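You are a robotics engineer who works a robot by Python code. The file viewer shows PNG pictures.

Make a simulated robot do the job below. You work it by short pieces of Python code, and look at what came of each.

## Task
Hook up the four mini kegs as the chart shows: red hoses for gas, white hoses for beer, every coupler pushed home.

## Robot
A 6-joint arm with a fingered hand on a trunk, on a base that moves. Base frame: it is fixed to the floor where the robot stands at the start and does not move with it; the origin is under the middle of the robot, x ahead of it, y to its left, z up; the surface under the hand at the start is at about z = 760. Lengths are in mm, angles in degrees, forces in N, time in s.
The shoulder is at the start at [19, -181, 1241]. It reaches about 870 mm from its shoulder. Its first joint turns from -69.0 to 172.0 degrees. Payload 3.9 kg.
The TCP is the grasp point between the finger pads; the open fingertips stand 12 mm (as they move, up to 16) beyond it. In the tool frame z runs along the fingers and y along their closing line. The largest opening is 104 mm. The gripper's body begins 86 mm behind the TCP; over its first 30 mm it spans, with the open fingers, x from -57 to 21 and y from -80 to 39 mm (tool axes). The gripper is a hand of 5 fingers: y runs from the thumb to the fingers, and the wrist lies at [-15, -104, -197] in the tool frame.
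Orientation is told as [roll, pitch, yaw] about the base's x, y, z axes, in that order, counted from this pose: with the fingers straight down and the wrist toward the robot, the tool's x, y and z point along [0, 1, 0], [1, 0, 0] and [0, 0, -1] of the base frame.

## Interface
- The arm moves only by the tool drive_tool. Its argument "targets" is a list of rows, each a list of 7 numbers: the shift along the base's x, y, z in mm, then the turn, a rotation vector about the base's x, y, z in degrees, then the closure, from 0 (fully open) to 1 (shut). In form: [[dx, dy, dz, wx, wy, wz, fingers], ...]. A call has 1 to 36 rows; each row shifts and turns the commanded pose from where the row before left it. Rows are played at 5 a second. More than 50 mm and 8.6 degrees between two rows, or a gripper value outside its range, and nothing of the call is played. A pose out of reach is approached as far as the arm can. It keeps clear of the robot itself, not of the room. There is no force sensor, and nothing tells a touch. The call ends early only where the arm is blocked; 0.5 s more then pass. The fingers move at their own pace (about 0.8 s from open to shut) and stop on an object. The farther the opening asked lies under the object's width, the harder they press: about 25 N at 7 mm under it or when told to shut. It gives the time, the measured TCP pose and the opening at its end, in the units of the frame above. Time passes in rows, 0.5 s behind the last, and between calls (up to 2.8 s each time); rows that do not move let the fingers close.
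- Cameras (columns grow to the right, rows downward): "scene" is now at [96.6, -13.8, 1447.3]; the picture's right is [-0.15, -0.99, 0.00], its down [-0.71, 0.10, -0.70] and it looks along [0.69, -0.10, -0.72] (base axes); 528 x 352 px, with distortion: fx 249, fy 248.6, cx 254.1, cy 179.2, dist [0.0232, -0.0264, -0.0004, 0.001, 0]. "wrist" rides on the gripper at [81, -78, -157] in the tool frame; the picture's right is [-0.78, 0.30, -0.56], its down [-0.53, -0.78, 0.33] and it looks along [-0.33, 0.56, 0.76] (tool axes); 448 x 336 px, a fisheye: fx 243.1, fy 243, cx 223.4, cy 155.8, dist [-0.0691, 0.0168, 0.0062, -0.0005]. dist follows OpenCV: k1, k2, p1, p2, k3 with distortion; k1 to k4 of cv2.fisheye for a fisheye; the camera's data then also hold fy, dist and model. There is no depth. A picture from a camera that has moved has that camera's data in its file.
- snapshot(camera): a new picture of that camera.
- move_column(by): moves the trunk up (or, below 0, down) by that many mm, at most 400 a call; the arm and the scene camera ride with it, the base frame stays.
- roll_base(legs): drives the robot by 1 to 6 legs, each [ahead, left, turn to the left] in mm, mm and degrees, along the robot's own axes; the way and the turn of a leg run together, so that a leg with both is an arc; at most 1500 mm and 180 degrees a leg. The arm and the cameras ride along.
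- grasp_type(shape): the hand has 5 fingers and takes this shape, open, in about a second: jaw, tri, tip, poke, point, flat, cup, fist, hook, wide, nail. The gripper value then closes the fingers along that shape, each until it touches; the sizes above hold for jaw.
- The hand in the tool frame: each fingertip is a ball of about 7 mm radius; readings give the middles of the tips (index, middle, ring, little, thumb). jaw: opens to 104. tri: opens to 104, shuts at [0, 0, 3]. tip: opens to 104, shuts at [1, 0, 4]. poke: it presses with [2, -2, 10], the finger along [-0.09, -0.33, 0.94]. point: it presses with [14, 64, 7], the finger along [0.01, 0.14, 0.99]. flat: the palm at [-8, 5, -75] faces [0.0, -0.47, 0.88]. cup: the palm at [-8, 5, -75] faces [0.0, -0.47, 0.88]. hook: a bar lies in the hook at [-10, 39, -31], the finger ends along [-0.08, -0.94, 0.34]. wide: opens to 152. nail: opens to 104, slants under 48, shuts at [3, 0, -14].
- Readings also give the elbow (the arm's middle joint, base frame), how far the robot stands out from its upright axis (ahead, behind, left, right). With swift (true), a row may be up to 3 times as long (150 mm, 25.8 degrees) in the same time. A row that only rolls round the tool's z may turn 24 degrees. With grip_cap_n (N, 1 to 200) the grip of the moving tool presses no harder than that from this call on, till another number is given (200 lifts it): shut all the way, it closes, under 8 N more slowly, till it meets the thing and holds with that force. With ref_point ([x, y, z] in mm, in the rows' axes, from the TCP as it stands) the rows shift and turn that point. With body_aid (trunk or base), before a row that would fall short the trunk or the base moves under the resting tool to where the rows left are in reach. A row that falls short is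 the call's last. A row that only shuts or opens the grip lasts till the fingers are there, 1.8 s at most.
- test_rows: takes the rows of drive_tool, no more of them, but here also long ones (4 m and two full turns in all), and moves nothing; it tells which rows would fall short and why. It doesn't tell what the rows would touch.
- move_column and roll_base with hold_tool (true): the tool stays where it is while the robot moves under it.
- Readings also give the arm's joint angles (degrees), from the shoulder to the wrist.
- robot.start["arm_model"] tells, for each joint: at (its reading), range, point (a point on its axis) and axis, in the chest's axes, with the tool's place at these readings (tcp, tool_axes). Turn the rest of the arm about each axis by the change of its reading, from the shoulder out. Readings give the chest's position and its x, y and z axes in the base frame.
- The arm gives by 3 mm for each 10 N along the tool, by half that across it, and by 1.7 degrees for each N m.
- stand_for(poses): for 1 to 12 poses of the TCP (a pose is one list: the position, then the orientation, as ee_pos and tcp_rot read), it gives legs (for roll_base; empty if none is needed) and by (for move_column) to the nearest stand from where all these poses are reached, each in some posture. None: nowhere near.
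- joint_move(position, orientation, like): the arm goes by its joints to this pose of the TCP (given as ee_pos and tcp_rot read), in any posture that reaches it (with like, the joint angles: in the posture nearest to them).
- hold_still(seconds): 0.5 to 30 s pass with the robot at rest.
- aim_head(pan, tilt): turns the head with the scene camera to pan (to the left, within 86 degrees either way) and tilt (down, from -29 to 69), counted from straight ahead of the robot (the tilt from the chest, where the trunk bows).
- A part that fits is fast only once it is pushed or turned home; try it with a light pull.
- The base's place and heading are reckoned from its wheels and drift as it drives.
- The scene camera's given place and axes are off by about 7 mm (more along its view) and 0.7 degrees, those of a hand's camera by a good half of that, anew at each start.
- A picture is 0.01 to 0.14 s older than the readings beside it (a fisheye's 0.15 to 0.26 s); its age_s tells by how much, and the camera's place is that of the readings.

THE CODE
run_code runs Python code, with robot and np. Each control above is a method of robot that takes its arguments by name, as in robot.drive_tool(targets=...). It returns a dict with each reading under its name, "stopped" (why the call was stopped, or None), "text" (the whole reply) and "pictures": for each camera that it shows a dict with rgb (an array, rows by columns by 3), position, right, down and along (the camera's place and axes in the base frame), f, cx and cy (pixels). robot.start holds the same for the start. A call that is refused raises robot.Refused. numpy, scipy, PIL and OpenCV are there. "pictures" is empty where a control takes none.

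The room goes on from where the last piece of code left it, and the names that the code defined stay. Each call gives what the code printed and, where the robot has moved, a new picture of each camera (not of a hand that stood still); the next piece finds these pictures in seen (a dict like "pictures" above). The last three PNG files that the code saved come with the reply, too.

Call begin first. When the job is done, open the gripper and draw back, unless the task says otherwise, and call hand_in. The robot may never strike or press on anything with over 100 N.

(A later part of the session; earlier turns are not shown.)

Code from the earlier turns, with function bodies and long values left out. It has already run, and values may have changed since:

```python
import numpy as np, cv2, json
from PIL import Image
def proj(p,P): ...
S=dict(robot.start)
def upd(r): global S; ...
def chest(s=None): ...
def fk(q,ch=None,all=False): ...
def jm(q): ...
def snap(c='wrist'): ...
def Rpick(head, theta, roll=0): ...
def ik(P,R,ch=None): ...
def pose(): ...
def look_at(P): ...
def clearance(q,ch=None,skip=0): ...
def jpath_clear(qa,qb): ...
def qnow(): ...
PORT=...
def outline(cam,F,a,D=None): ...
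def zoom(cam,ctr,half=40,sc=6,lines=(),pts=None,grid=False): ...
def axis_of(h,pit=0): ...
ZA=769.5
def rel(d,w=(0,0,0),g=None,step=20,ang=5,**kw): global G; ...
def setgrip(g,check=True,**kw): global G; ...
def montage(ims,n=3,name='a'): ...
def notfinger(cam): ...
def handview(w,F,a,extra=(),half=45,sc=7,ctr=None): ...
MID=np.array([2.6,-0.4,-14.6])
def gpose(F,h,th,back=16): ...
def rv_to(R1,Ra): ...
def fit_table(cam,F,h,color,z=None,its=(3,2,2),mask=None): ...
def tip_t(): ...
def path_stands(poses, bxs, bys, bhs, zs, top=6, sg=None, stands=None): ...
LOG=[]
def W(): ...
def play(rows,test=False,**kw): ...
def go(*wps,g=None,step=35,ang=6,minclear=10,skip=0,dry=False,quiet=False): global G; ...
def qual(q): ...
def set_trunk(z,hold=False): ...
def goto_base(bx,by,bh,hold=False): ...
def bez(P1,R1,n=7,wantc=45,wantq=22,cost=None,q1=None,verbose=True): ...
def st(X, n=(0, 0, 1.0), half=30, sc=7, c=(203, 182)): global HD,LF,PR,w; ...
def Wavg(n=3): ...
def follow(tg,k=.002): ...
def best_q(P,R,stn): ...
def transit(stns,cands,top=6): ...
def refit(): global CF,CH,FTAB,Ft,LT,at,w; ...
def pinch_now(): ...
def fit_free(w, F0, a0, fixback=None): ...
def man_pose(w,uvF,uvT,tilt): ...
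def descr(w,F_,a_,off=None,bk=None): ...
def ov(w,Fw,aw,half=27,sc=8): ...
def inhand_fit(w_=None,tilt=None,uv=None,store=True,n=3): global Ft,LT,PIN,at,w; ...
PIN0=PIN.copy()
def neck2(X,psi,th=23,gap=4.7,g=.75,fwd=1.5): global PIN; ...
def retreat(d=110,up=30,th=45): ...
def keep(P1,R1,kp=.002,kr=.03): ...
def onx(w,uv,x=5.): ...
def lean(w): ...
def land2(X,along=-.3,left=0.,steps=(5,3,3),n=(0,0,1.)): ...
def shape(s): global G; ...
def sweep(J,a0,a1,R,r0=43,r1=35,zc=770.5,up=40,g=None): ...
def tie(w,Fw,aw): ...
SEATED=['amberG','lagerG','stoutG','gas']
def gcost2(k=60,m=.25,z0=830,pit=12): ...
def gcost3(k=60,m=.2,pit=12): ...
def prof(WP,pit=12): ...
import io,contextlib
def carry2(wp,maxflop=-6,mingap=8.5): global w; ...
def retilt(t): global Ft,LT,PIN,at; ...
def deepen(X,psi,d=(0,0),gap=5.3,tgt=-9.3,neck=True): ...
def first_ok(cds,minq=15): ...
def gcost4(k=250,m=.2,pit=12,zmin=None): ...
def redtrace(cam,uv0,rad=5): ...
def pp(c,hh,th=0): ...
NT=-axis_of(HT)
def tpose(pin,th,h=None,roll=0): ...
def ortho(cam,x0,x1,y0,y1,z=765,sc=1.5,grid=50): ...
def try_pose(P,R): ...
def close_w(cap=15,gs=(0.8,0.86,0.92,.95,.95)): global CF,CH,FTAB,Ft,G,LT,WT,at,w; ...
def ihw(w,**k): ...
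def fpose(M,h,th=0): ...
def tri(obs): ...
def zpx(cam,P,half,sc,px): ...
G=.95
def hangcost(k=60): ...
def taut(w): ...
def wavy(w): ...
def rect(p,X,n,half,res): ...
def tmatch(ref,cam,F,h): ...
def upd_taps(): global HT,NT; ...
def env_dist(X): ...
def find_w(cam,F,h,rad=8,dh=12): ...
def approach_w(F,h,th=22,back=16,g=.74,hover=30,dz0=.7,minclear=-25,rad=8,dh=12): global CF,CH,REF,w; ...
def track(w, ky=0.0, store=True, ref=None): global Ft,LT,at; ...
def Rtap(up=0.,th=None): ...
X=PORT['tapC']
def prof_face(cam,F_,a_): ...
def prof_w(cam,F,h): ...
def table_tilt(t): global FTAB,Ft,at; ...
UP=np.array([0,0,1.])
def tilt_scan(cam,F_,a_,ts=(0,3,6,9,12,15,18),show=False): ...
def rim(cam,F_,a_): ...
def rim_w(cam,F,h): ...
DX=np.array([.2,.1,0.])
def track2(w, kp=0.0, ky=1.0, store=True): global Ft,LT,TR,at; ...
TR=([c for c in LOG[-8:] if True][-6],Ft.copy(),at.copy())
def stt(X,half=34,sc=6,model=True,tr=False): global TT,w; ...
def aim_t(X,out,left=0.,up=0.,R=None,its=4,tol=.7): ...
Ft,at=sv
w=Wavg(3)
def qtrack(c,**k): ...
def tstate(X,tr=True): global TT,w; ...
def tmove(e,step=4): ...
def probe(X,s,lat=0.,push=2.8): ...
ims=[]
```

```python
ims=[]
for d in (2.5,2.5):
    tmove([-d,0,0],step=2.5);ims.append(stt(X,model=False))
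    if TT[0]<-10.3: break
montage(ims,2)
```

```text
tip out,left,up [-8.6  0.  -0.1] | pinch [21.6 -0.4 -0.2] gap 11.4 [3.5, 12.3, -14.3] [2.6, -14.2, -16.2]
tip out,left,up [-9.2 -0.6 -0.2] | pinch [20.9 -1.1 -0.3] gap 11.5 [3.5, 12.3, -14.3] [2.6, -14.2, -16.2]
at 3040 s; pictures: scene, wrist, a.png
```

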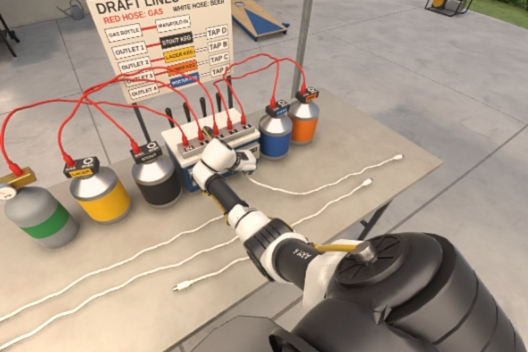

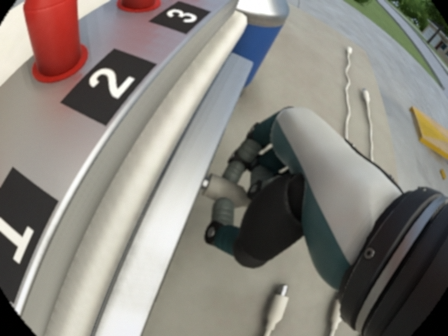

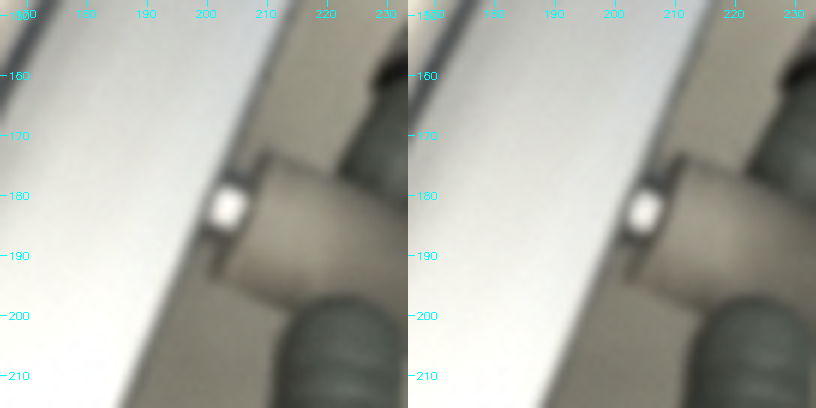

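```python
def pstate(X,half=40,sc=6,lines=True,gapv=6.5):
    global w,PR
    w=dict(W());w['P']=w['P']+DX;w['position']=w['position']+DX
    PR=np.array([NT,np.cross(UP,-NT),UP])@(w['P']+w['R']@PIN0-X);print('pinch out,left,up',PR.round(1),'gap',S['finger_gap'],S['fingertips'][0],S['fingertips'][4])
    return zoom(w,(206,184),half,sc,outline(w,X+NT*gapv,-NT) if lines else (),None,True)
def pin_t(X,tg,tol=1.,its=3,**k):
    for i in range(its+1):
        im=pstate(X,**k);e=np.array(tg,float)-PR
        if i==its or np.abs(e).max()<tol: return im
        tmove(e*(1 if i==0 else .8),step=7)
tmove([4.5,0,0]);setgrip(.75);ims=[pstate(X)]
P,R=pose();go(tpose(P+R@PIN0+NT*15,20),step=7,ang=3,minclear=-15,quiet=True)
ims.append(pin_t(X,(39,0,-1)))
montage(ims,2)
```

```text
pinch out,left,up [19.3  0.4  0.6] gap 27.2 [3.0, 21.4, -13.8] [2.3, -20.4, -14.9]
pinch out,left,up [35.3  0.3  0.8] gap 27.2 [3.0, 21.4, -13.8] [2.3, -20.4, -14.9]
pinch out,left,up [37.8  0.1 -0.6] gap 27.2 [3.0, 21.4, -13.8] [2.3, -20.4, -14.9]
pinch out,left,up [39.2  0.4 -2.2] gap 27.2 [3.0, 21.4, -13.8] [2.3, -20.4, -14.9]
pinch out,left,up [39.4 -1.3  0.6] gap 27.2 [3.0, 21.4, -13.8] [2.3, -20.4, -14.9]
at 3047 s; pictures: scene, wrist, a.png
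```

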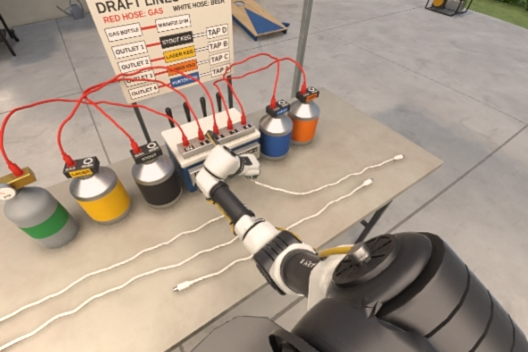

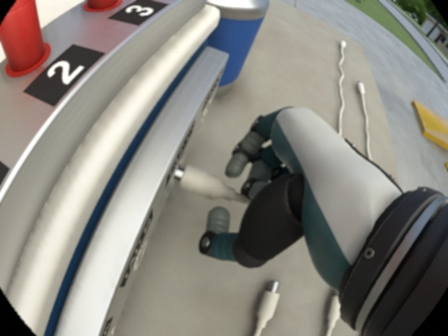

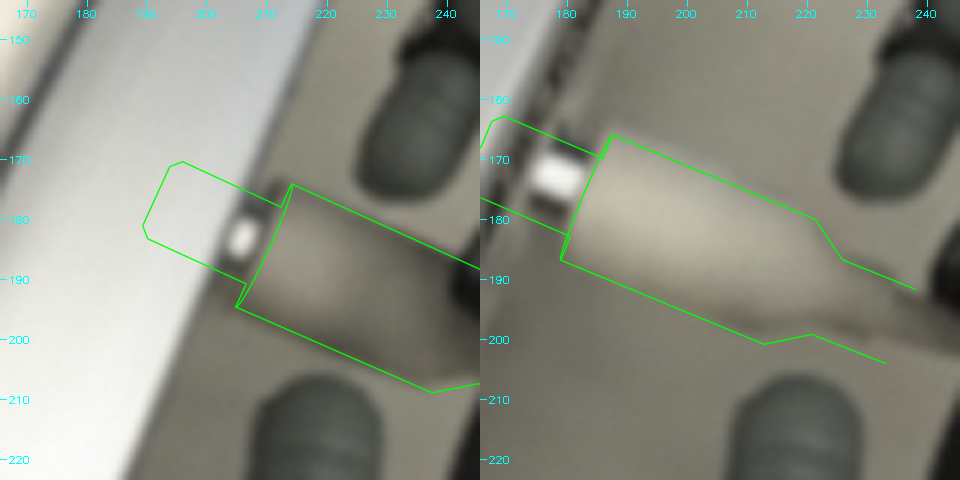

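```python
def twig(r=1.5,fwd=2.):
    L=np.cross(UP,-NT);pts=[r*(np.cos(a)*L+np.sin(a)*UP)-NT*fwd*k/8 for k,a in enumerate(np.linspace(0,2*np.pi,9)[:-1],1)]+[-NT*fwd];prev=np.zeros(3);rows=[]
    for p in pts: rows.append(list(p-prev)+[0,0,0,G]);prev=p
    play(rows)
play([[0,0,0,0,0,0,g] for g in (0.8,0.88,0.95,1,1)],grip_cap_n=13);G=1.
ims=[pstate(X)]
tmove([-12,0,0],step=4);ims.append(pstate(X,gapv=0))
if PR[0]>31.6: twig();ims.append(pstate(X,gapv=0))
montage(ims,3)
```

```text
pinch out,left,up [39.8 -1.3  0.9] gap 10.3 [3.0, 10.9, -13.9] [2.0, -13.0, -16.9]
pinch out,left,up [33.  -1.1 -2. ] gap 10.8 [2.8, 12.8, -15.0] [-0.2, -12.9, -16.3]
pinch out,left,up [32.6 -1.5 -2.3] gap 10.8 [4.1, 10.9, -14.4] [0.9, -12.6, -17.3]
at 3054 s; pictures: scene, wrist, a.png
```

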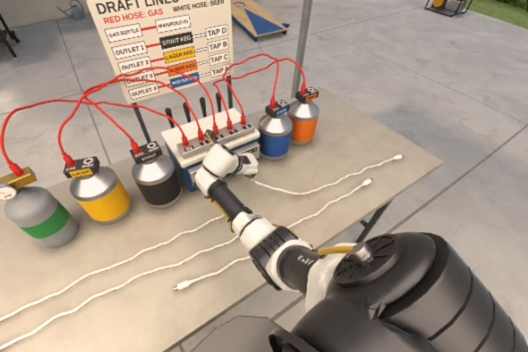

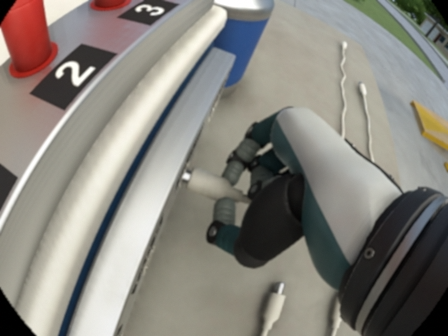

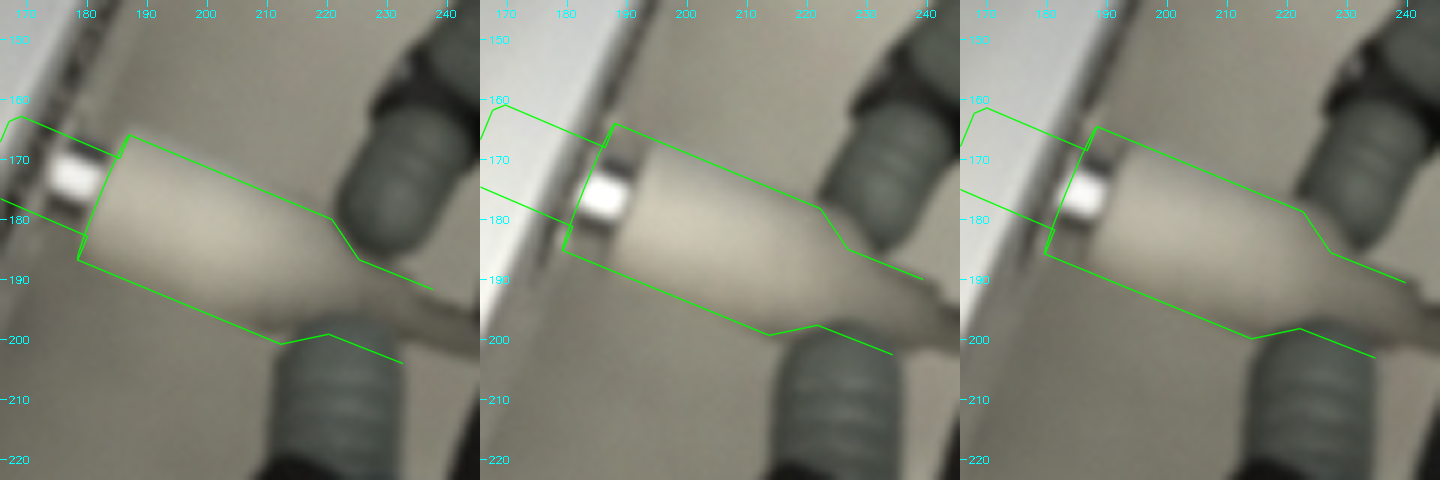

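```python
ims=[]
for i in range(3):
    tmove([0,-PR[1]*.8,(-PR[2]+.3)*.8]);twig(1.5,2.);ims.append(pstate(X,gapv=0))
    if PR[0]<29.5 or S['finger_gap']>12.5: break
montage(ims,3)
```

```text
pinch out,left,up [28.9  0.3  0.2] gap 10.2 [3.4, 11.3, -14.7] [3.0, -12.8, -16.2]
at 3057 s; pictures: scene, wrist, a.png
```

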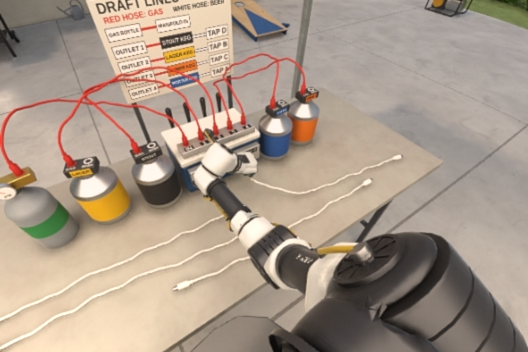

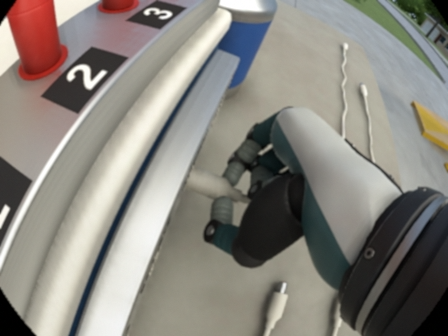

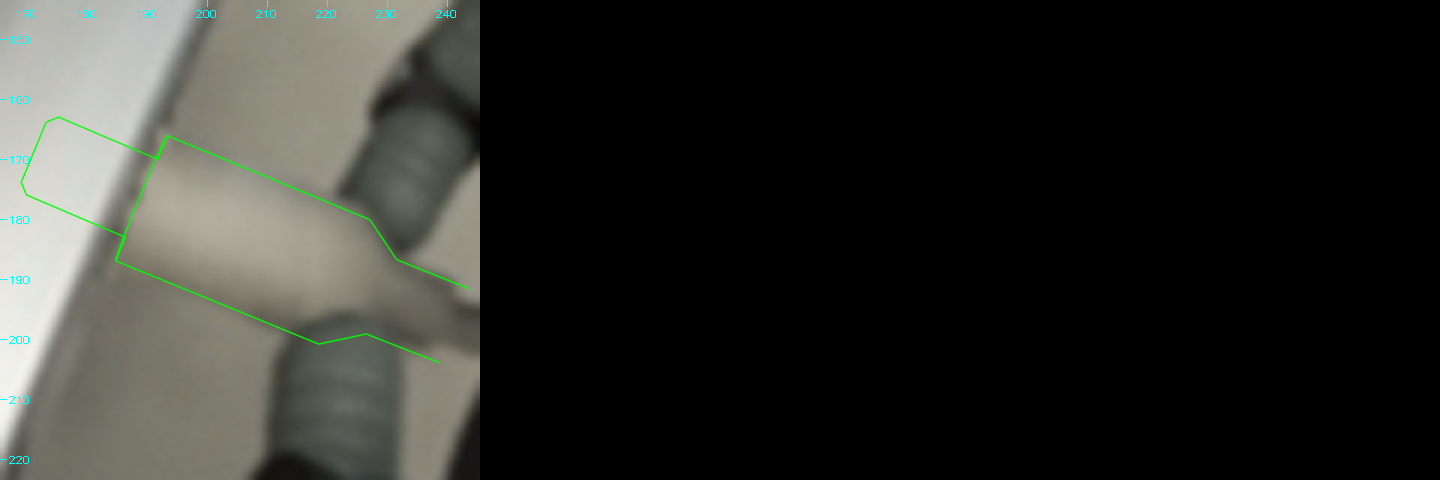

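```python
def leave_t(X,g=.72):
    tmove([7,0,0]);setgrip(g);rel(NT*15+UP*35,step=12);w=Wavg(2)
    return zoom(w,proj(w,X+NT*15)[0],36,7,outline(w,X,-NT))
im=leave_t(X);SEATED.append('tapC')
rel(NT*50+UP*10,(0,0,20),step=20);w=Wavg(2)
montage([im,zoom(w,proj(w,X+NT*15)[0],36,7)],2)
```

```text
at 3063 s; pictures: scene, wrist, a.png
```

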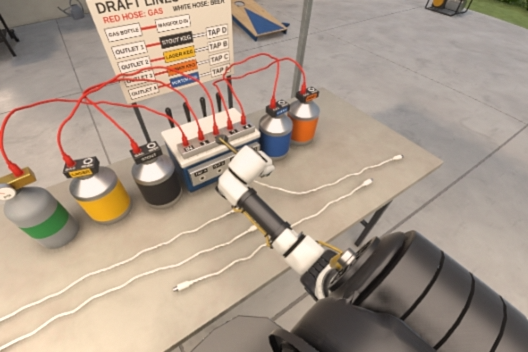

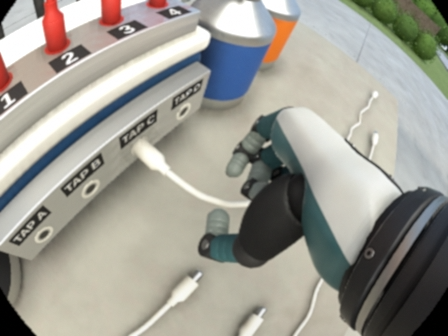

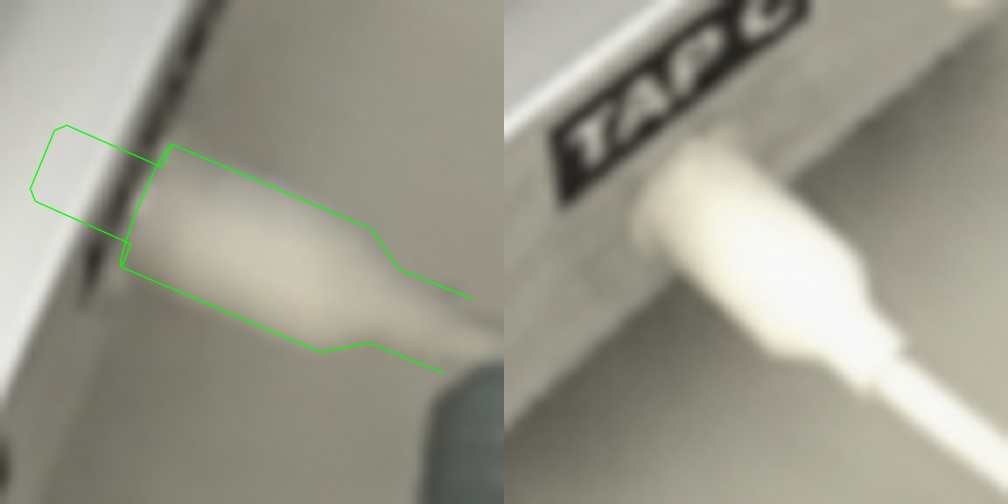

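```python
for c in LOG[-26:-2]:
    pn=np.array([NT,np.cross(UP,-NT),UP])@(c['P']+DX+c['R']@PIN0-X)
    if pn[0]<36 and abs(c['tips'][0][1])<14:
        sv=(Ft.copy(),at.copy());a_=-NT*30+(-pn[1])*np.cross(UP,-NT)-pn[2]*UP;a_/=np.linalg.norm(a_)
        F_=TR[1]-TR[2]*2.;print(pn.round(1),rim(c,F_,c['R'].T@a_))
rel([-30,10,0]);w=W();look_at([680,-300,770])
montage([ortho(w,480,850,-520,-100,z=768,sc=2.5)],1)
```

```text
[28.5 -1.3 -1. ] (17.2, 0.49, 7.1)
[34.7 -0.7 -1.5] (17.9, 0.38, 7.5)
[33.3 -2.6 -1.7] (15.1, 0.39, 9.2)
[33.1 -2.7 -1.4] (15.5, 0.42, 8.9)
[32.4 -1.6 -3.7] (17.2, 0.42, 11.9)
[32.9 -2.6 -2.8] (15.6, 0.42, 11.1)
[28.6 -2.2 -2.4] (15.7, 0.37, 10.0)
[27.4 -0.8 -3. ] (15.7, 0.37, 10.0)
[26.4 -1.7 -3.1] (18.2, 0.36, 11.0)
[25.7 -2.1 -3. ] (20.1, 0.41, 11.1)
[23.6 -0.6 -0.6] (16.9, 0.26, 5.7)
[23.1  0.5  0.7] (14.9, 0.2, 2.8)
[22.2 -0.4  0.1] (15.3, 0.2, 4.5)
[21.6 -0.4 -0.2] (-27.2, 0.23, 5.0)
[20.9 -1.1 -0.3] (-90.0, 0.27, 5.7)
[33.  -1.1 -2. ] (-36.3, -0.02, 7.0)
[32.6 -1.5 -2.3] (17.0, -0.02, 7.8)
[28.9  0.3  0.2] (90.0, -0.01, 2.1)
at 3066 s; pictures: scene, wrist, a.png
```

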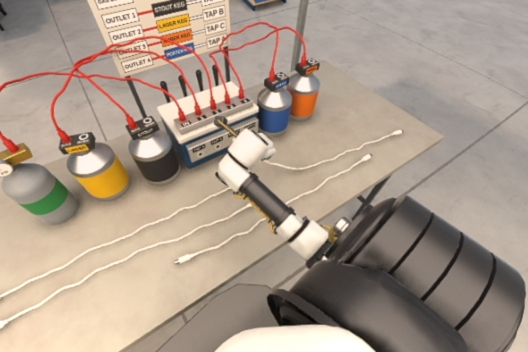

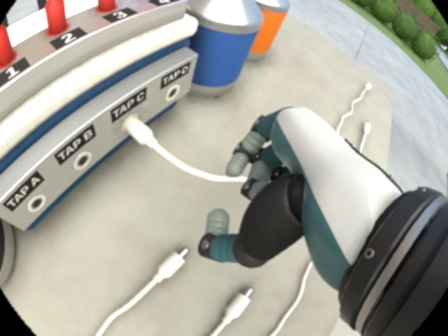

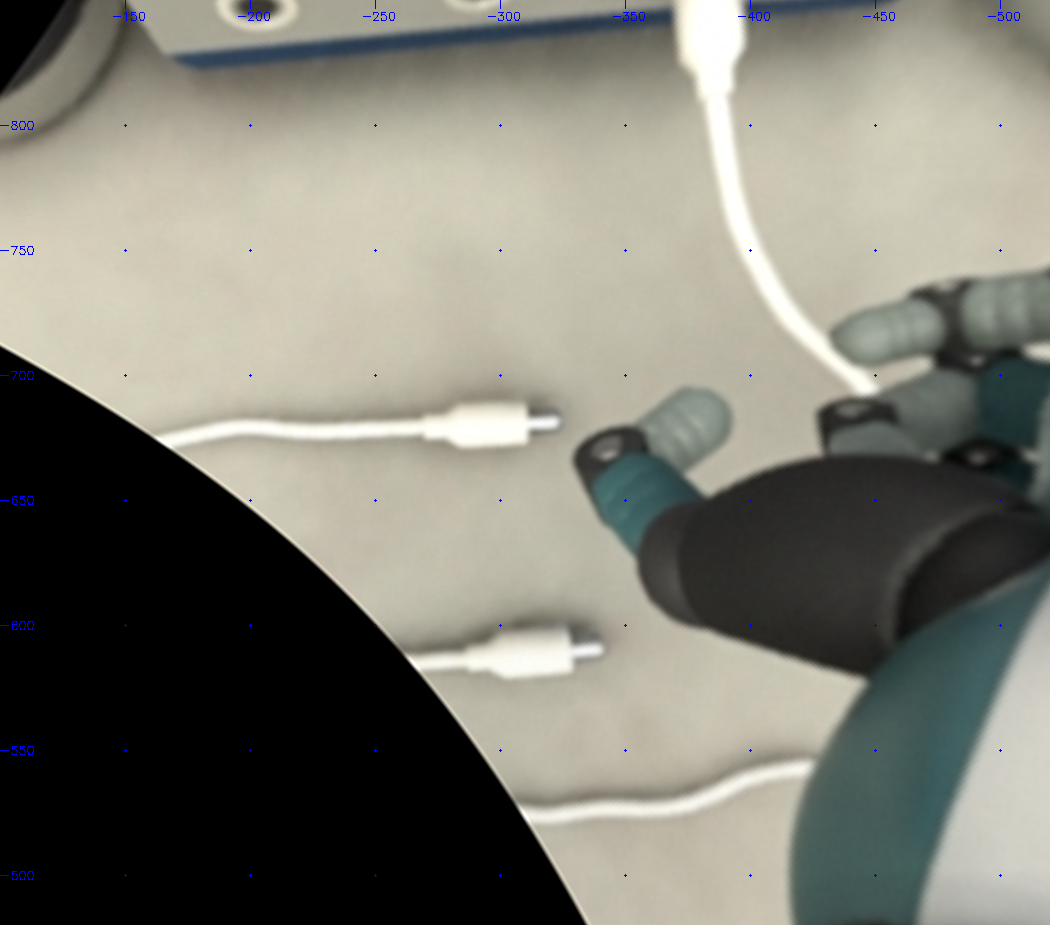

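```python
F=np.array([681.8,-309.3,ZA]);h=-86.5;M0=np.r_[F[:2],ZA-.2]-axis_of(h)*14
path=[(M0,h),(M0+[0,0,8],h),(np.array([690,-290,ZA+8]),-60),(np.array([708,-282,ZA+8]),-30),(np.array([728,-272,ZA+8]),0),(np.array([730,-266,ZA+8]),14)]
wps=[fpose(M,hh,0 if i<2 else -6) for i,(M,hh) in enumerate(path)]
for p in wps:
    r=try_pose(*p);print(round(r[0]),None if r[1] is None else (r[1].round(),clearance(r[1],chest(),3)))
```

```text
48 (array([  0.,  20.,   0.,  91.,  10., -54.,  16.]), (7, 'table', 5))
48 (array([  0.,  20.,   0.,  93.,  10., -56.,  17.]), (15, 'table', 5))
52 (array([  3.,  24.,   0.,  91.,  28., -55., -16.]), (16, 'table', 3))
54 (array([ 13.,  28.,   0.,  79.,  54., -65., -56.]), (16, 'table', 3))
33 (array([ 33.,  25.,   0.,  53.,  59., -82., -94.]), (14, 'panel', 7))
13 (array([  45.,   23.,    0.,   33.,   53.,  -87., -113.]), (15, 'panel', 10))
at 3066 s; pictures: none, as the robot has not moved
```

```python
def flipturn(F,h,path,cap=11,hold=3):
    global G,w
    M0=np.r_[F[:2],ZA-.2]-axis_of(h)*14;P,R=fpose(M0,h,0);setgrip(.72)
    r=try_pose(P+[0,0,30],R);go(*bez(P+[0,0,30],R,n=4,q1=r[1],cost=keep(P+[0,0,30],R),verbose=False,wantc=30),quiet=True,minclear=0)
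    w=W();F2,h2,rms,wm=fit_table(w,F,h,'w',its=(3,2,2),mask=notfinger(w));print(F2.round(1),round(h2,1),round(rms,2),round(wm,2))
    if rms<.45 and np.linalg.norm(F2-F)<5: F,h=F2,h2;M0=np.r_[F[:2],ZA-.2]-axis_of(h)*14;P,R=fpose(M0,h,0)
    ims=[handview(w,F,axis_of(h),sc=5)];rel(P-w['P'],rv_to(R,w['R']),step=8)
    play([[0,0,0,0,0,0,g] for g in (0.8,0.86,0.92,.95,.95)],grip_cap_n=cap);G=.95;print('gap',S['finger_gap']);assert S['finger_gap']>9
    rel([0,0,8],step=8)
    for M,hh in path:
        go(fpose(np.r_[M,ZA+8],hh,-6),step=8,ang=5,minclear=-3,quiet=True);w=W();print(hh,S['finger_gap']);ims.append(cv2.resize(w['rgb'][:,56:392],(450,450)))
        if S['finger_gap']<8.5: break
    upd(robot.hold_still(seconds=hold));w=W();M=w['P']+w['R']@MID;rel([0,0,ZA+1.5-M[2]],step=6);setgrip(.68);rel([0,0,45],step=15);w=W()
    return ims
ims=flipturn(F,h,[((690,-290),-60),((708,-282),-30),((724,-274),-5),((727,-270),8)])
montage(ims,5);Image.fromarray(ortho(w,560,850,-420,-50,z=768,sc=2.5)).save('b.png')
```

```text
bez clear 29.0 qual 37.0
[ 683.4 -309.3  769.5] -86.2 0.34 0.47
gap 12.2
-60 12.2
-30 12.2
-5 12.3
8 12.2
at 3094 s; pictures: scene, wrist, b.png
```

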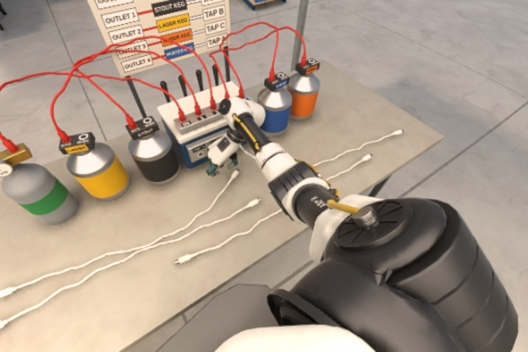

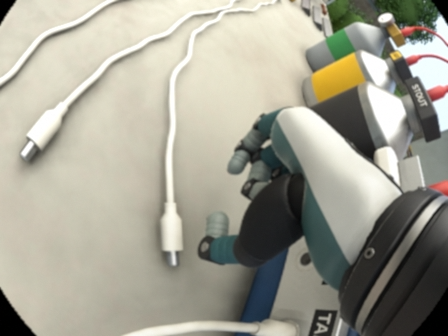

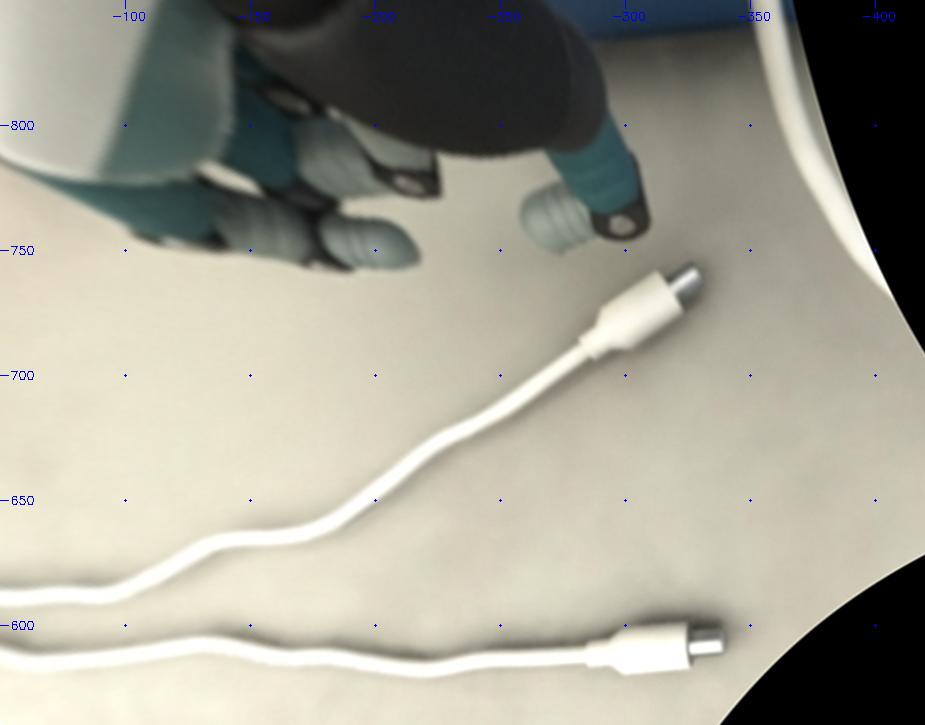

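```python
montage(ims[1:],4)
XB=PORT['tapB'];XD=PORT['tapD']
for sg in (-1,1):
    for nm,Fp,hp,Xt in (('W2',(660,-300),-70,XB),('W3',(590,-330),-86,XD)):
        Fp=np.r_[Fp,ZA];p0=gpose(Fp,hp,18)
        seg=[(p0[0]+[0,0,35],p0[1]),p0,tpose(Xt+NT*130+[0,10,-20],18,h=-35),tpose(Xt+NT*60,18),tpose(Xt+NT*25,20)]
        print(sg,nm);r=path_stands(seg,[50,100,150,190],[-400,-250,-100,50,200,350],[-45,-30,-15,0,15,30,45],[1240,1340],top=4,sg=sg)
```

```text
-1 W2
(-12, (150, 50, 0, 1240), [49, -1, 0, 31, -28, -109, 165], [40, 1, 0, 53, -37, -71, 97])
-1 W3
all fail at [ 676. -403.  799.] 5 14
1 W2
(16, (150, 50, 45, 1340), [-5, 53, 0, 50, -137, 99, 0], [-21, 64, 0, 70, -153, 66, -43])
(8, (50, 50, 45, 1240), [15, 59, 0, 40, -146, 108, -13], [-4, 71, 0, 59, -146, 69, -60])
1 W3
(14, (150, 50, 45, 1340), [-21, 57, 0, 55, -116, 94, 14], [-26, 68, 0, 47, -139, 44, -57])
(12, (150, -100, 45, 1340), [-5, 45, 0, 65, -130, 108, 28], [-15, 62, 0, 69, -156, 69, -46])
(7, (100, -100, 45, 1340), [6, 44, 0, 51, -138, 109, 19], [-1, 57, 0, 54, -162, 65, -57])
(7, (50, 50, 45, 1240), [-6, 67, 0, 47, -117, 106, 6], [-1, 72, 0, 30, -136, 49, -82])
at 3094 s; pictures: a.png
```

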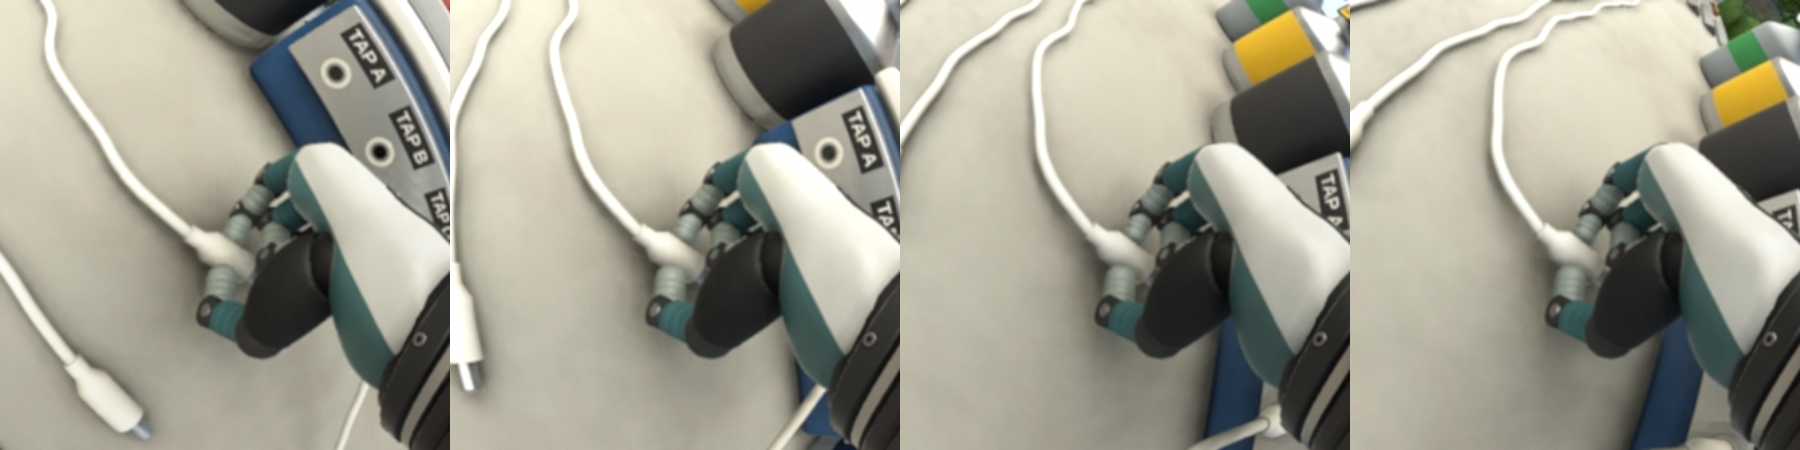

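```python
def hosepush(M,hh,moves,th=-10,g=.72):
    global w
    setgrip(g);R=Rpick(hh,th);M=np.r_[M[:2],769.];P=M-R@MID
    r=try_pose(P+[0,0,30],R);go(*bez(P+[0,0,30],R,n=4,q1=r[1],cost=keep(P+[0,0,30],R),verbose=False,wantc=30),quiet=True,minclear=0)
    w=W();im=w['rgb'].copy();rel(P-w['P'],step=8);w=W();e=P-w['P']
    if abs(e[2])>1: rel([0,0,e[2]])
    for d,a in moves: rel(np.r_[d,0],(0,0,a),step=7)
    d=np.array(moves[-1][0],float);rel(np.r_[-d/np.linalg.norm(d)*5,0]);rel([0,0,40],step=12);w=W()
    return im
rel([-25,0,20])
im=hosepush((692,-262),118,[((-45,-12),-14),((-42,-6),-10)])
rel([25,-55,15]);w=W()
montage([im,w['rgb']],2);Image.fromarray(ortho(w,540,800,-400,-100,z=768,sc=3)).save('b.png')
```

```text
bez clear 31.0 qual 27.0
at 3110 s; pictures: scene, wrist, a.png, b.png
```

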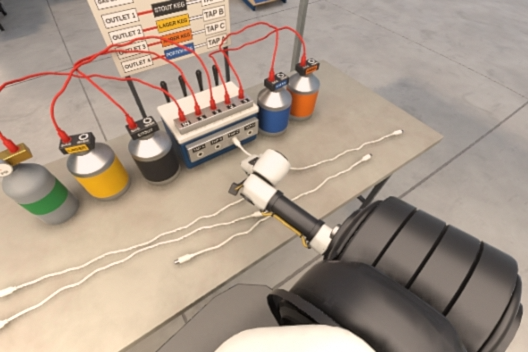

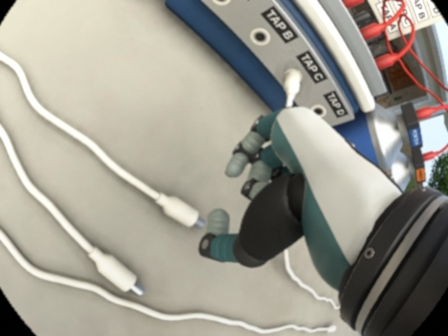

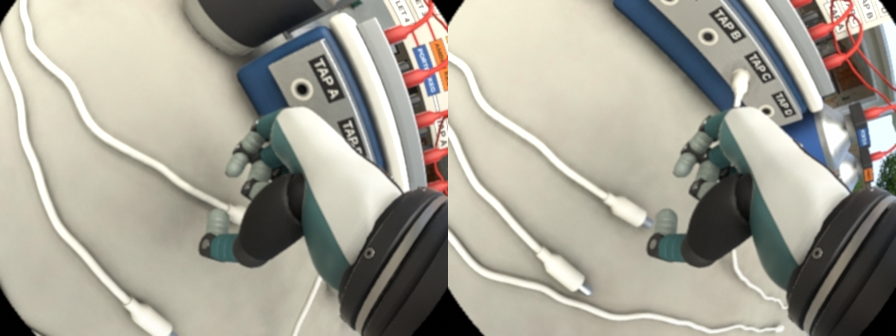

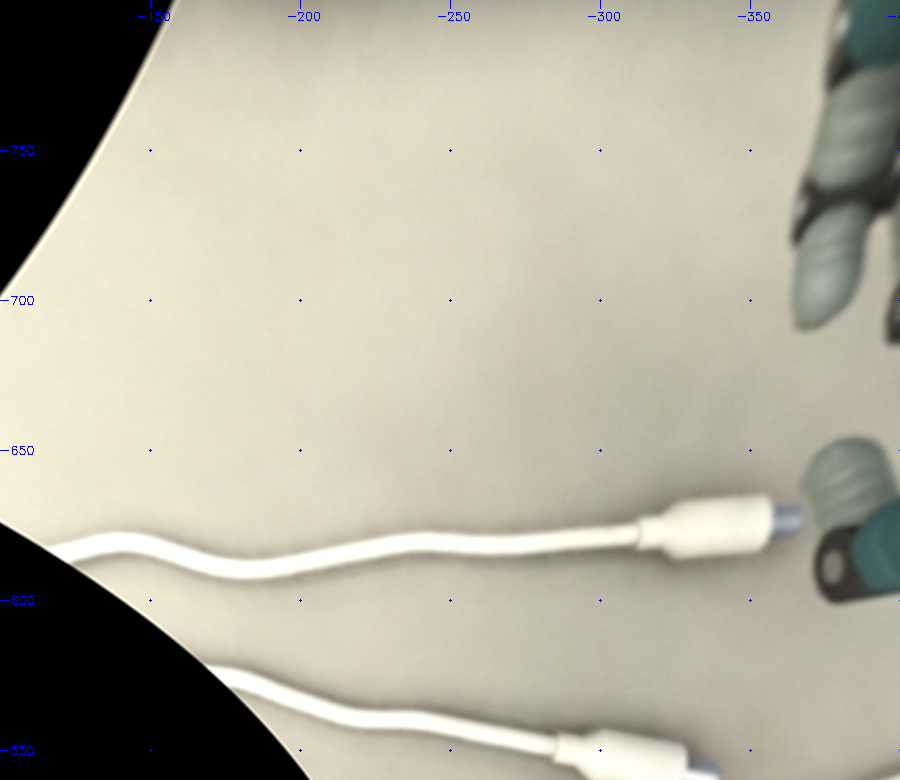

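```python
F2=np.array([628,-356,ZA]);p0=gpose(F2,-85,18)
print('pick');r=path_stands([(p0[0]+[0,0,35],p0[1]),p0],[100,150,190],[-600,-450,-300,-150,0,150],[0,15,30,45,60,75],[1240,1340],top=10,sg=1)
print('tapB');r=path_stands([tpose(XB+NT*80,18),tpose(XB+NT*22,19)],[100,150,190],[-450,-300,-150,0,100,200,300],[0,15,30,45,60,75],[1240,1340],top=10,sg=1)
```

```text
pick
(30, (190, -300, 75, 1340), [-28, 54, 0, 71, -98, 89, 50], [-23, 48, 0, 63, -105, 90, 46])
(28, (150, -300, 75, 1340), [-23, 54, 0, 62, -99, 92, 44], [-17, 49, 0, 53, -106, 92, 39])
(25, (150, -150, 60, 1340), [-21, 55, 0, 60, -109, 95, 30], [-15, 50, 0, 51, -116, 95, 26])
(19, (150, -150, 75, 1340), [-52, 62, 0, 63, -79, 74, 29], [-41, 54, 0, 54, -89, 79, 26])
(19, (150, 0, 60, 1340), [-40, 61, 0, 50, -94, 82, 12], [-29, 55, 0, 39, -104, 83, 8])
(17, (100, -150, 75, 1340), [-40, 60, 0, 48, -85, 83, 21], [-29, 54, 0, 37, -95, 85, 16])
(17, (100, -300, 75, 1340), [-13, 54, 0, 48, -105, 97, 34], [-6, 49, 0, 37, -113, 95, 28])
(17, (150, 0, 45, 1340), [-8, 54, 0, 47, -126, 99, 10], [-1, 49, 0, 37, -134, 95, 5])
(15, (190, -450, 75, 1340), [3, 40, 0, 57, -119, 105, 53], [6, 36, 0, 48, -125, 102, 48])
(15, (150, -450, 75, 1340), [9, 41, 0, 47, -123, 105, 46], [14, 38, 0, 36, -128, 101, 40])
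tapB
(41, (150, 100, 30, 1340), [-8, 39, 0, 77, -1, -73, 126], [7, 36, 0, 61, -6, -67, 119])
(38, (150, 0, 30, 1340), [0, 26, 0, 80, -14, -82, 123], [12, 25, 0, 64, -17, -75, 120])
(34, (150, 100, 15, 1240), [14, 28, 0, 85, -12, -86, 102], [26, 24, 0, 68, -16, -79, 100])
(34, (150, -150, 30, 1340), [12, 7, 0, 72, -34, -86, 122], [23, 9, 0, 56, -34, -80, 124])
(33, (100, 100, 30, 1240), [-4, 51, 0, 86, 11, -84, 123], [14, 43, 0, 68, 1, -79, 112])
(32, (100, 0, 15, 1240), [27, 12, 0, 72, -27, -85, 101], [39, 11, 0, 52, -30, -77, 104])
(30, (150, 0, 15, 1240), [18, 13, 0, 86, -27, -90, 100], [28, 12, 0, 70, -28, -84, 102])
(29, (100, 100, 15, 1240), [25, 25, 0, 70, -15, -80, 99], [39, 22, 0, 49, -21, -71, 100])
(28, (150, 100, 0, 1240), [30, 7, 0, 69, -29, -77, 90], [42, 6, 0, 48, -32, -69, 95])
(26, (190, -150, 30, 1340), [6, 5, 0, 81, -36, -89, 122], [15, 7, 0, 68, -34, -84, 123])
at 3110 s; pictures: none, as the robot has not moved
```

```python
def pos_only(r,top=8):
    r=[x for x in r if x[2][5]>0 and x[2][4]<0]
    for x in r[:top]: print(x)
    return r
for nm,Xt in (('B',XB),('D',XD)):
    print(nm);pos_only(path_stands([tpose(Xt+NT*80,18),tpose(Xt+NT*22,19)],[130,160,190],[-450,-350,-250,-150,-50,50,150],[45,55,65,75,85,95],[1290,1340],top=0,sg=1),6)
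print('both');seg=[(p0[0]+[0,0,35],p0[1]),p0,tpose(XB+NT*130+[0,0,-20],18,h=-35),tpose(XB+NT*60,18),tpose(XB+NT*22,19)]
r=pos_only(path_stands(seg,[130,160,190],[-350,-250,-150,-100,-50,0,50],[45,52,60,67,75,85],[1290,1340],top=0,sg=1))
```

```text
B
(22, (190, -450, 95, 1340), [-27, 62, 0, 83, -134, 97, 3], [-24, 63, 0, 72, -134, 92, -5])
(22, (160, -450, 95, 1340), [-26, 64, 0, 78, -132, 93, -1], [-22, 64, 0, 66, -134, 90, -10])
(21, (130, -450, 95, 1340), [-25, 64, 0, 72, -132, 91, -6], [-19, 64, 0, 59, -136, 87, -16])
(21, (190, -350, 85, 1340), [-32, 63, 0, 91, -138, 95, 2], [-29, 64, 0, 81, -137, 90, -5])
(21, (160, -350, 85, 1340), [-31, 64, 0, 86, -136, 92, -2], [-27, 65, 0, 75, -137, 88, -10])
(20, (130, -350, 85, 1340), [-30, 66, 0, 81, -135, 89, -6], [-23, 65, 0, 69, -138, 86, -16])
D
(18, (190, -450, 75, 1290), [-25, 67, 0, 99, -138, 102, -3], [-21, 68, 0, 88, -140, 98, -12])
(18, (160, -450, 75, 1290), [-24, 68, 0, 93, -138, 99, -7], [-18, 67, 0, 82, -141, 96, -17])
(17, (130, -450, 75, 1290), [-22, 69, 0, 88, -138, 96, -12], [-14, 66, 0, 76, -143, 94, -23])
(17, (190, -450, 85, 1340), [-40, 68, 0, 91, -132, 87, 5], [-37, 69, 0, 81, -131, 83, -3])
(17, (190, -450, 75, 1340), [-20, 55, 0, 91, -151, 102, -11], [-15, 56, 0, 81, -152, 97, -18])
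(16, (130, -50, 45, 1340), [-31, 70, 0, 70, -146, 60, -40], [-13, 63, 0, 56, -152, 60, -54])
both
(20, (130, -350, 85, 1340), [-29, 57, 0, 57, -87, 87, 42], [-23, 65, 0, 69, -138, 86, -16])
(19, (160, -350, 85, 1340), [-34, 57, 0, 64, -86, 83, 48], [-27, 65, 0, 75, -137, 88, -10])
(19, (160, -250, 75, 1340), [-35, 58, 0, 66, -91, 85, 42], [-30, 66, 0, 80, -141, 85, -13])
(19, (130, -250, 75, 1340), [-30, 58, 0, 58, -93, 88, 37], [-26, 65, 0, 74, -141, 83, -19])
(18, (190, -350, 85, 1340), [-37, 57, 0, 71, -86, 81, 52], [-29, 64, 0, 81, -137, 90, -5])
(17, (130, -100, 60, 1340), [-24, 58, 0, 53, -106, 92, 22], [-25, 66, 0, 74, -147, 76, -30])
(16, (160, -50, 52, 1340), [-21, 57, 0, 56, -113, 95, 20], [-22, 63, 0, 78, -153, 77, -34])
(16, (160, -100, 60, 1340), [-31, 59, 0, 61, -101, 89, 27], [-31, 68, 0, 80, -146, 77, -23])
at 3110 s; pictures: none, as the robot has not moved
```

```python
R=Rpick(80,10);P=np.array([600,-470,860.]);r=try_pose(P,R);print(r)
if r[0]>12: go(*bez(P,R,n=3,q1=r[1],cost=keep(P,R),verbose=False),quiet=True)
w=W();s=snap('scene')
montage([ortho(w,400,750,-600,-100,z=768,sc=2.4)],1);Image.fromarray(ortho(s,380,900,-1130,500,sc=1.15)).save('b.png')
```

```text
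(-99, None)
at 3111 s; pictures: scene, wrist, a.png, b.png
```

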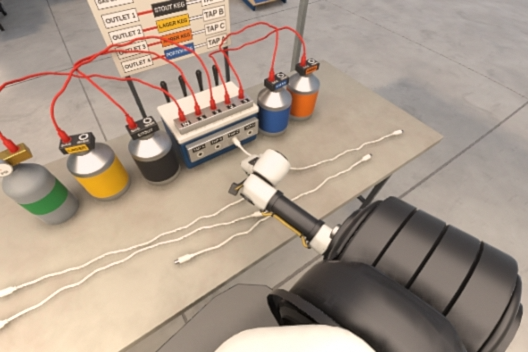

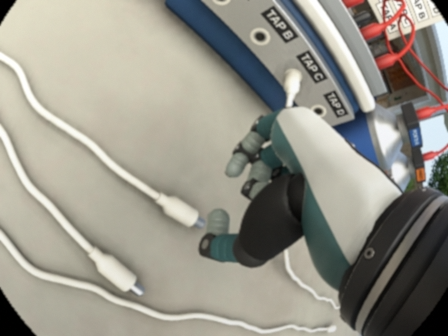

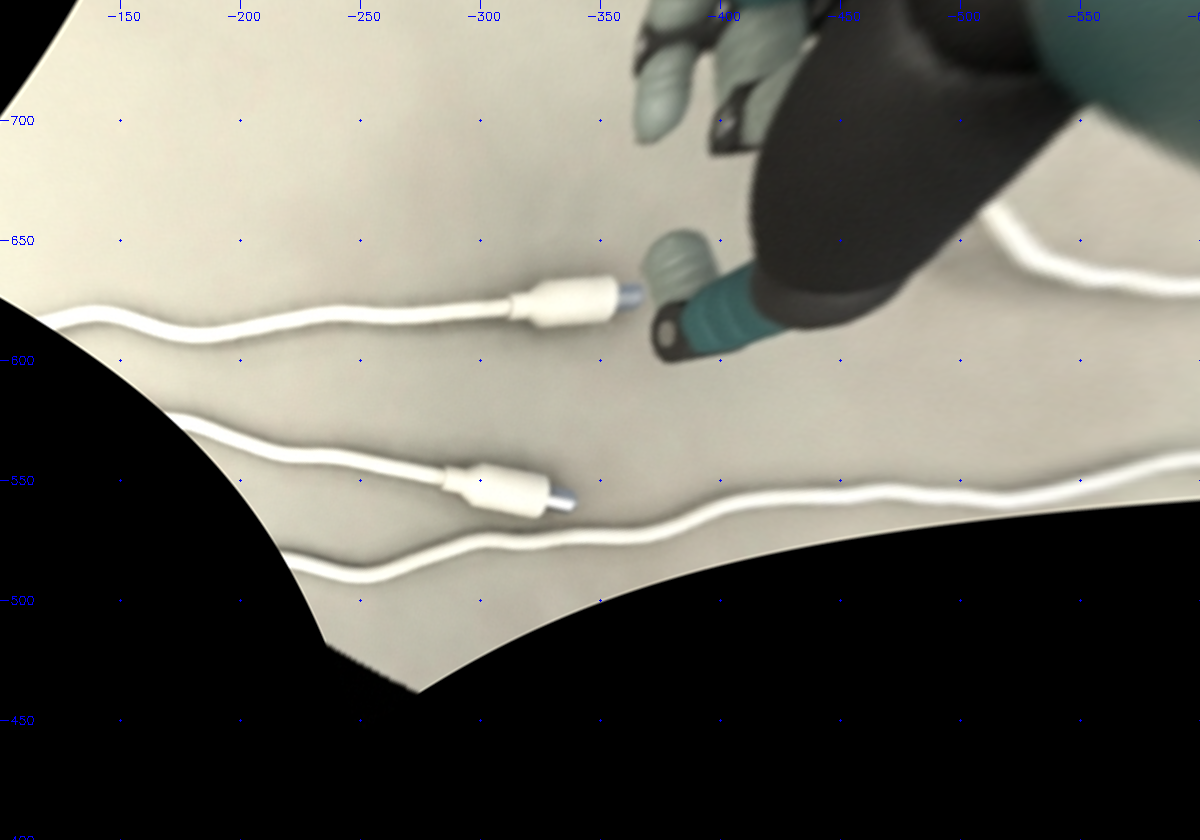

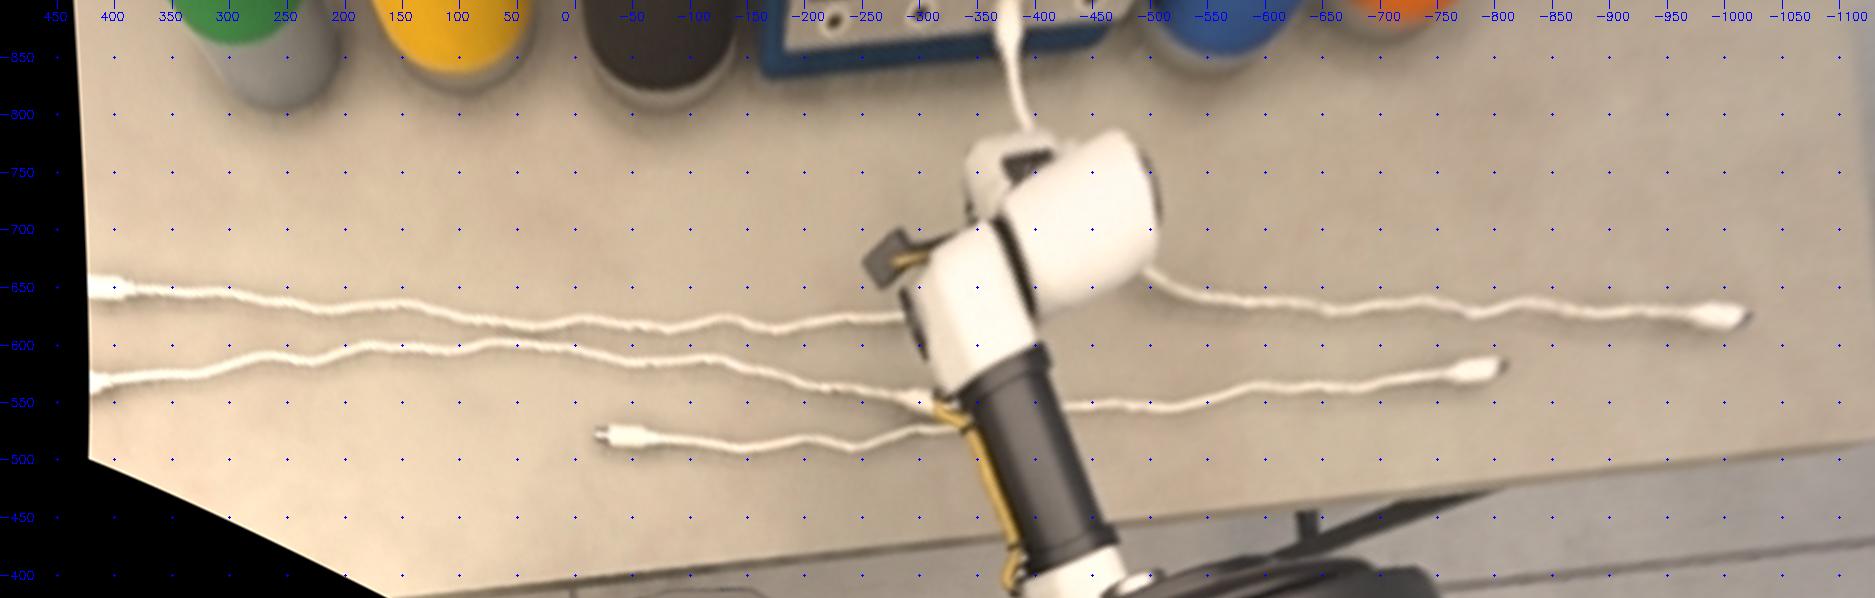

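```python
R=Rpick(70,8);P=np.array([670,-300,950.]);r=try_pose(P,R);print(r)
go(*bez(P,R,n=3,q1=r[1],cost=keep(P,R),verbose=False),quiet=True)
set_trunk(1340);goto_base(-80,-320,82);print(pose()[0],qnow())
P=np.array([400,-330,960.]);R=Rpick(-70,15)
for q in ik(P,R): print(q.round(),qual(q),jpath_clear(qnow(),q))
```

```text
(np.float64(27.462628981538415), array([  2.71173398,  31.36793154,   0.        , 121.53737102,
        11.04130399, -88.98141185,  50.91518703]))
bez clear 69.0 qual 27.0
trunk 1341.5 None []
base [-80.4, -318.0, 83.8] None []
[ 337.7   82.6 1012. ] [  3.8  29.8   0.  120.2  10.3 -90.1  49. ]
at 3121 s; pictures: scene, wrist
```

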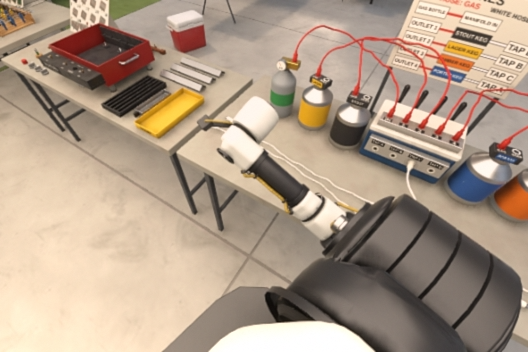

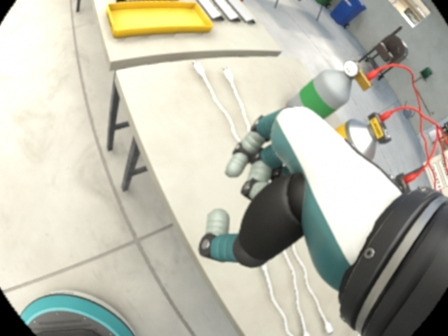

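```python
for q in ([-25,55,0,90,-110,85,25],[-15,52,0,90,-110,85,25],[-5,45,0,85,-110,80,20]):
    q=np.array(q,float);p,r=fk(q);print(p.round(),'x',r[:,0].round(2),'z',r[:,2].round(2),jpath_clear(qnow(),q))
```

```text
[ 328. -181.  811.] x [ 0.81 -0.59 -0.07] z [ 0.07  0.22 -0.97] (79, 'table', 2)
[316. -92. 839.] x [ 0.79 -0.58 -0.2 ] z [ 0.05  0.39 -0.92] (104, 'table', 2)
[296.   4. 854.] x [ 0.75 -0.53 -0.39] z [-0.    0.59 -0.81] (121, 'table', 2)
at 3121 s; pictures: none, as the robot has not moved
```

```python
goto_base(-190,-320,83.8)
q=np.array([-8,55,0,92,-110,90,25.]);p,r=fk(q);print(p.round(),r[:,0].round(2),r[:,2].round(2),jpath_clear(qnow(),q))
jm(q);print(S['stopped'],qnow(),pose()[0])
```

```text
base [-188.6, -316.5, 83.9] None []
[226. -51. 890.] [ 0.84 -0.52 -0.19] [ 0.07  0.44 -0.9 ] (199, 'table', 2)
None [  -8.9   55.8    0.    92.6 -109.2   89.    25.3] [225.6 -50.9 889.1]
at 3130 s; pictures: scene, wrist
```

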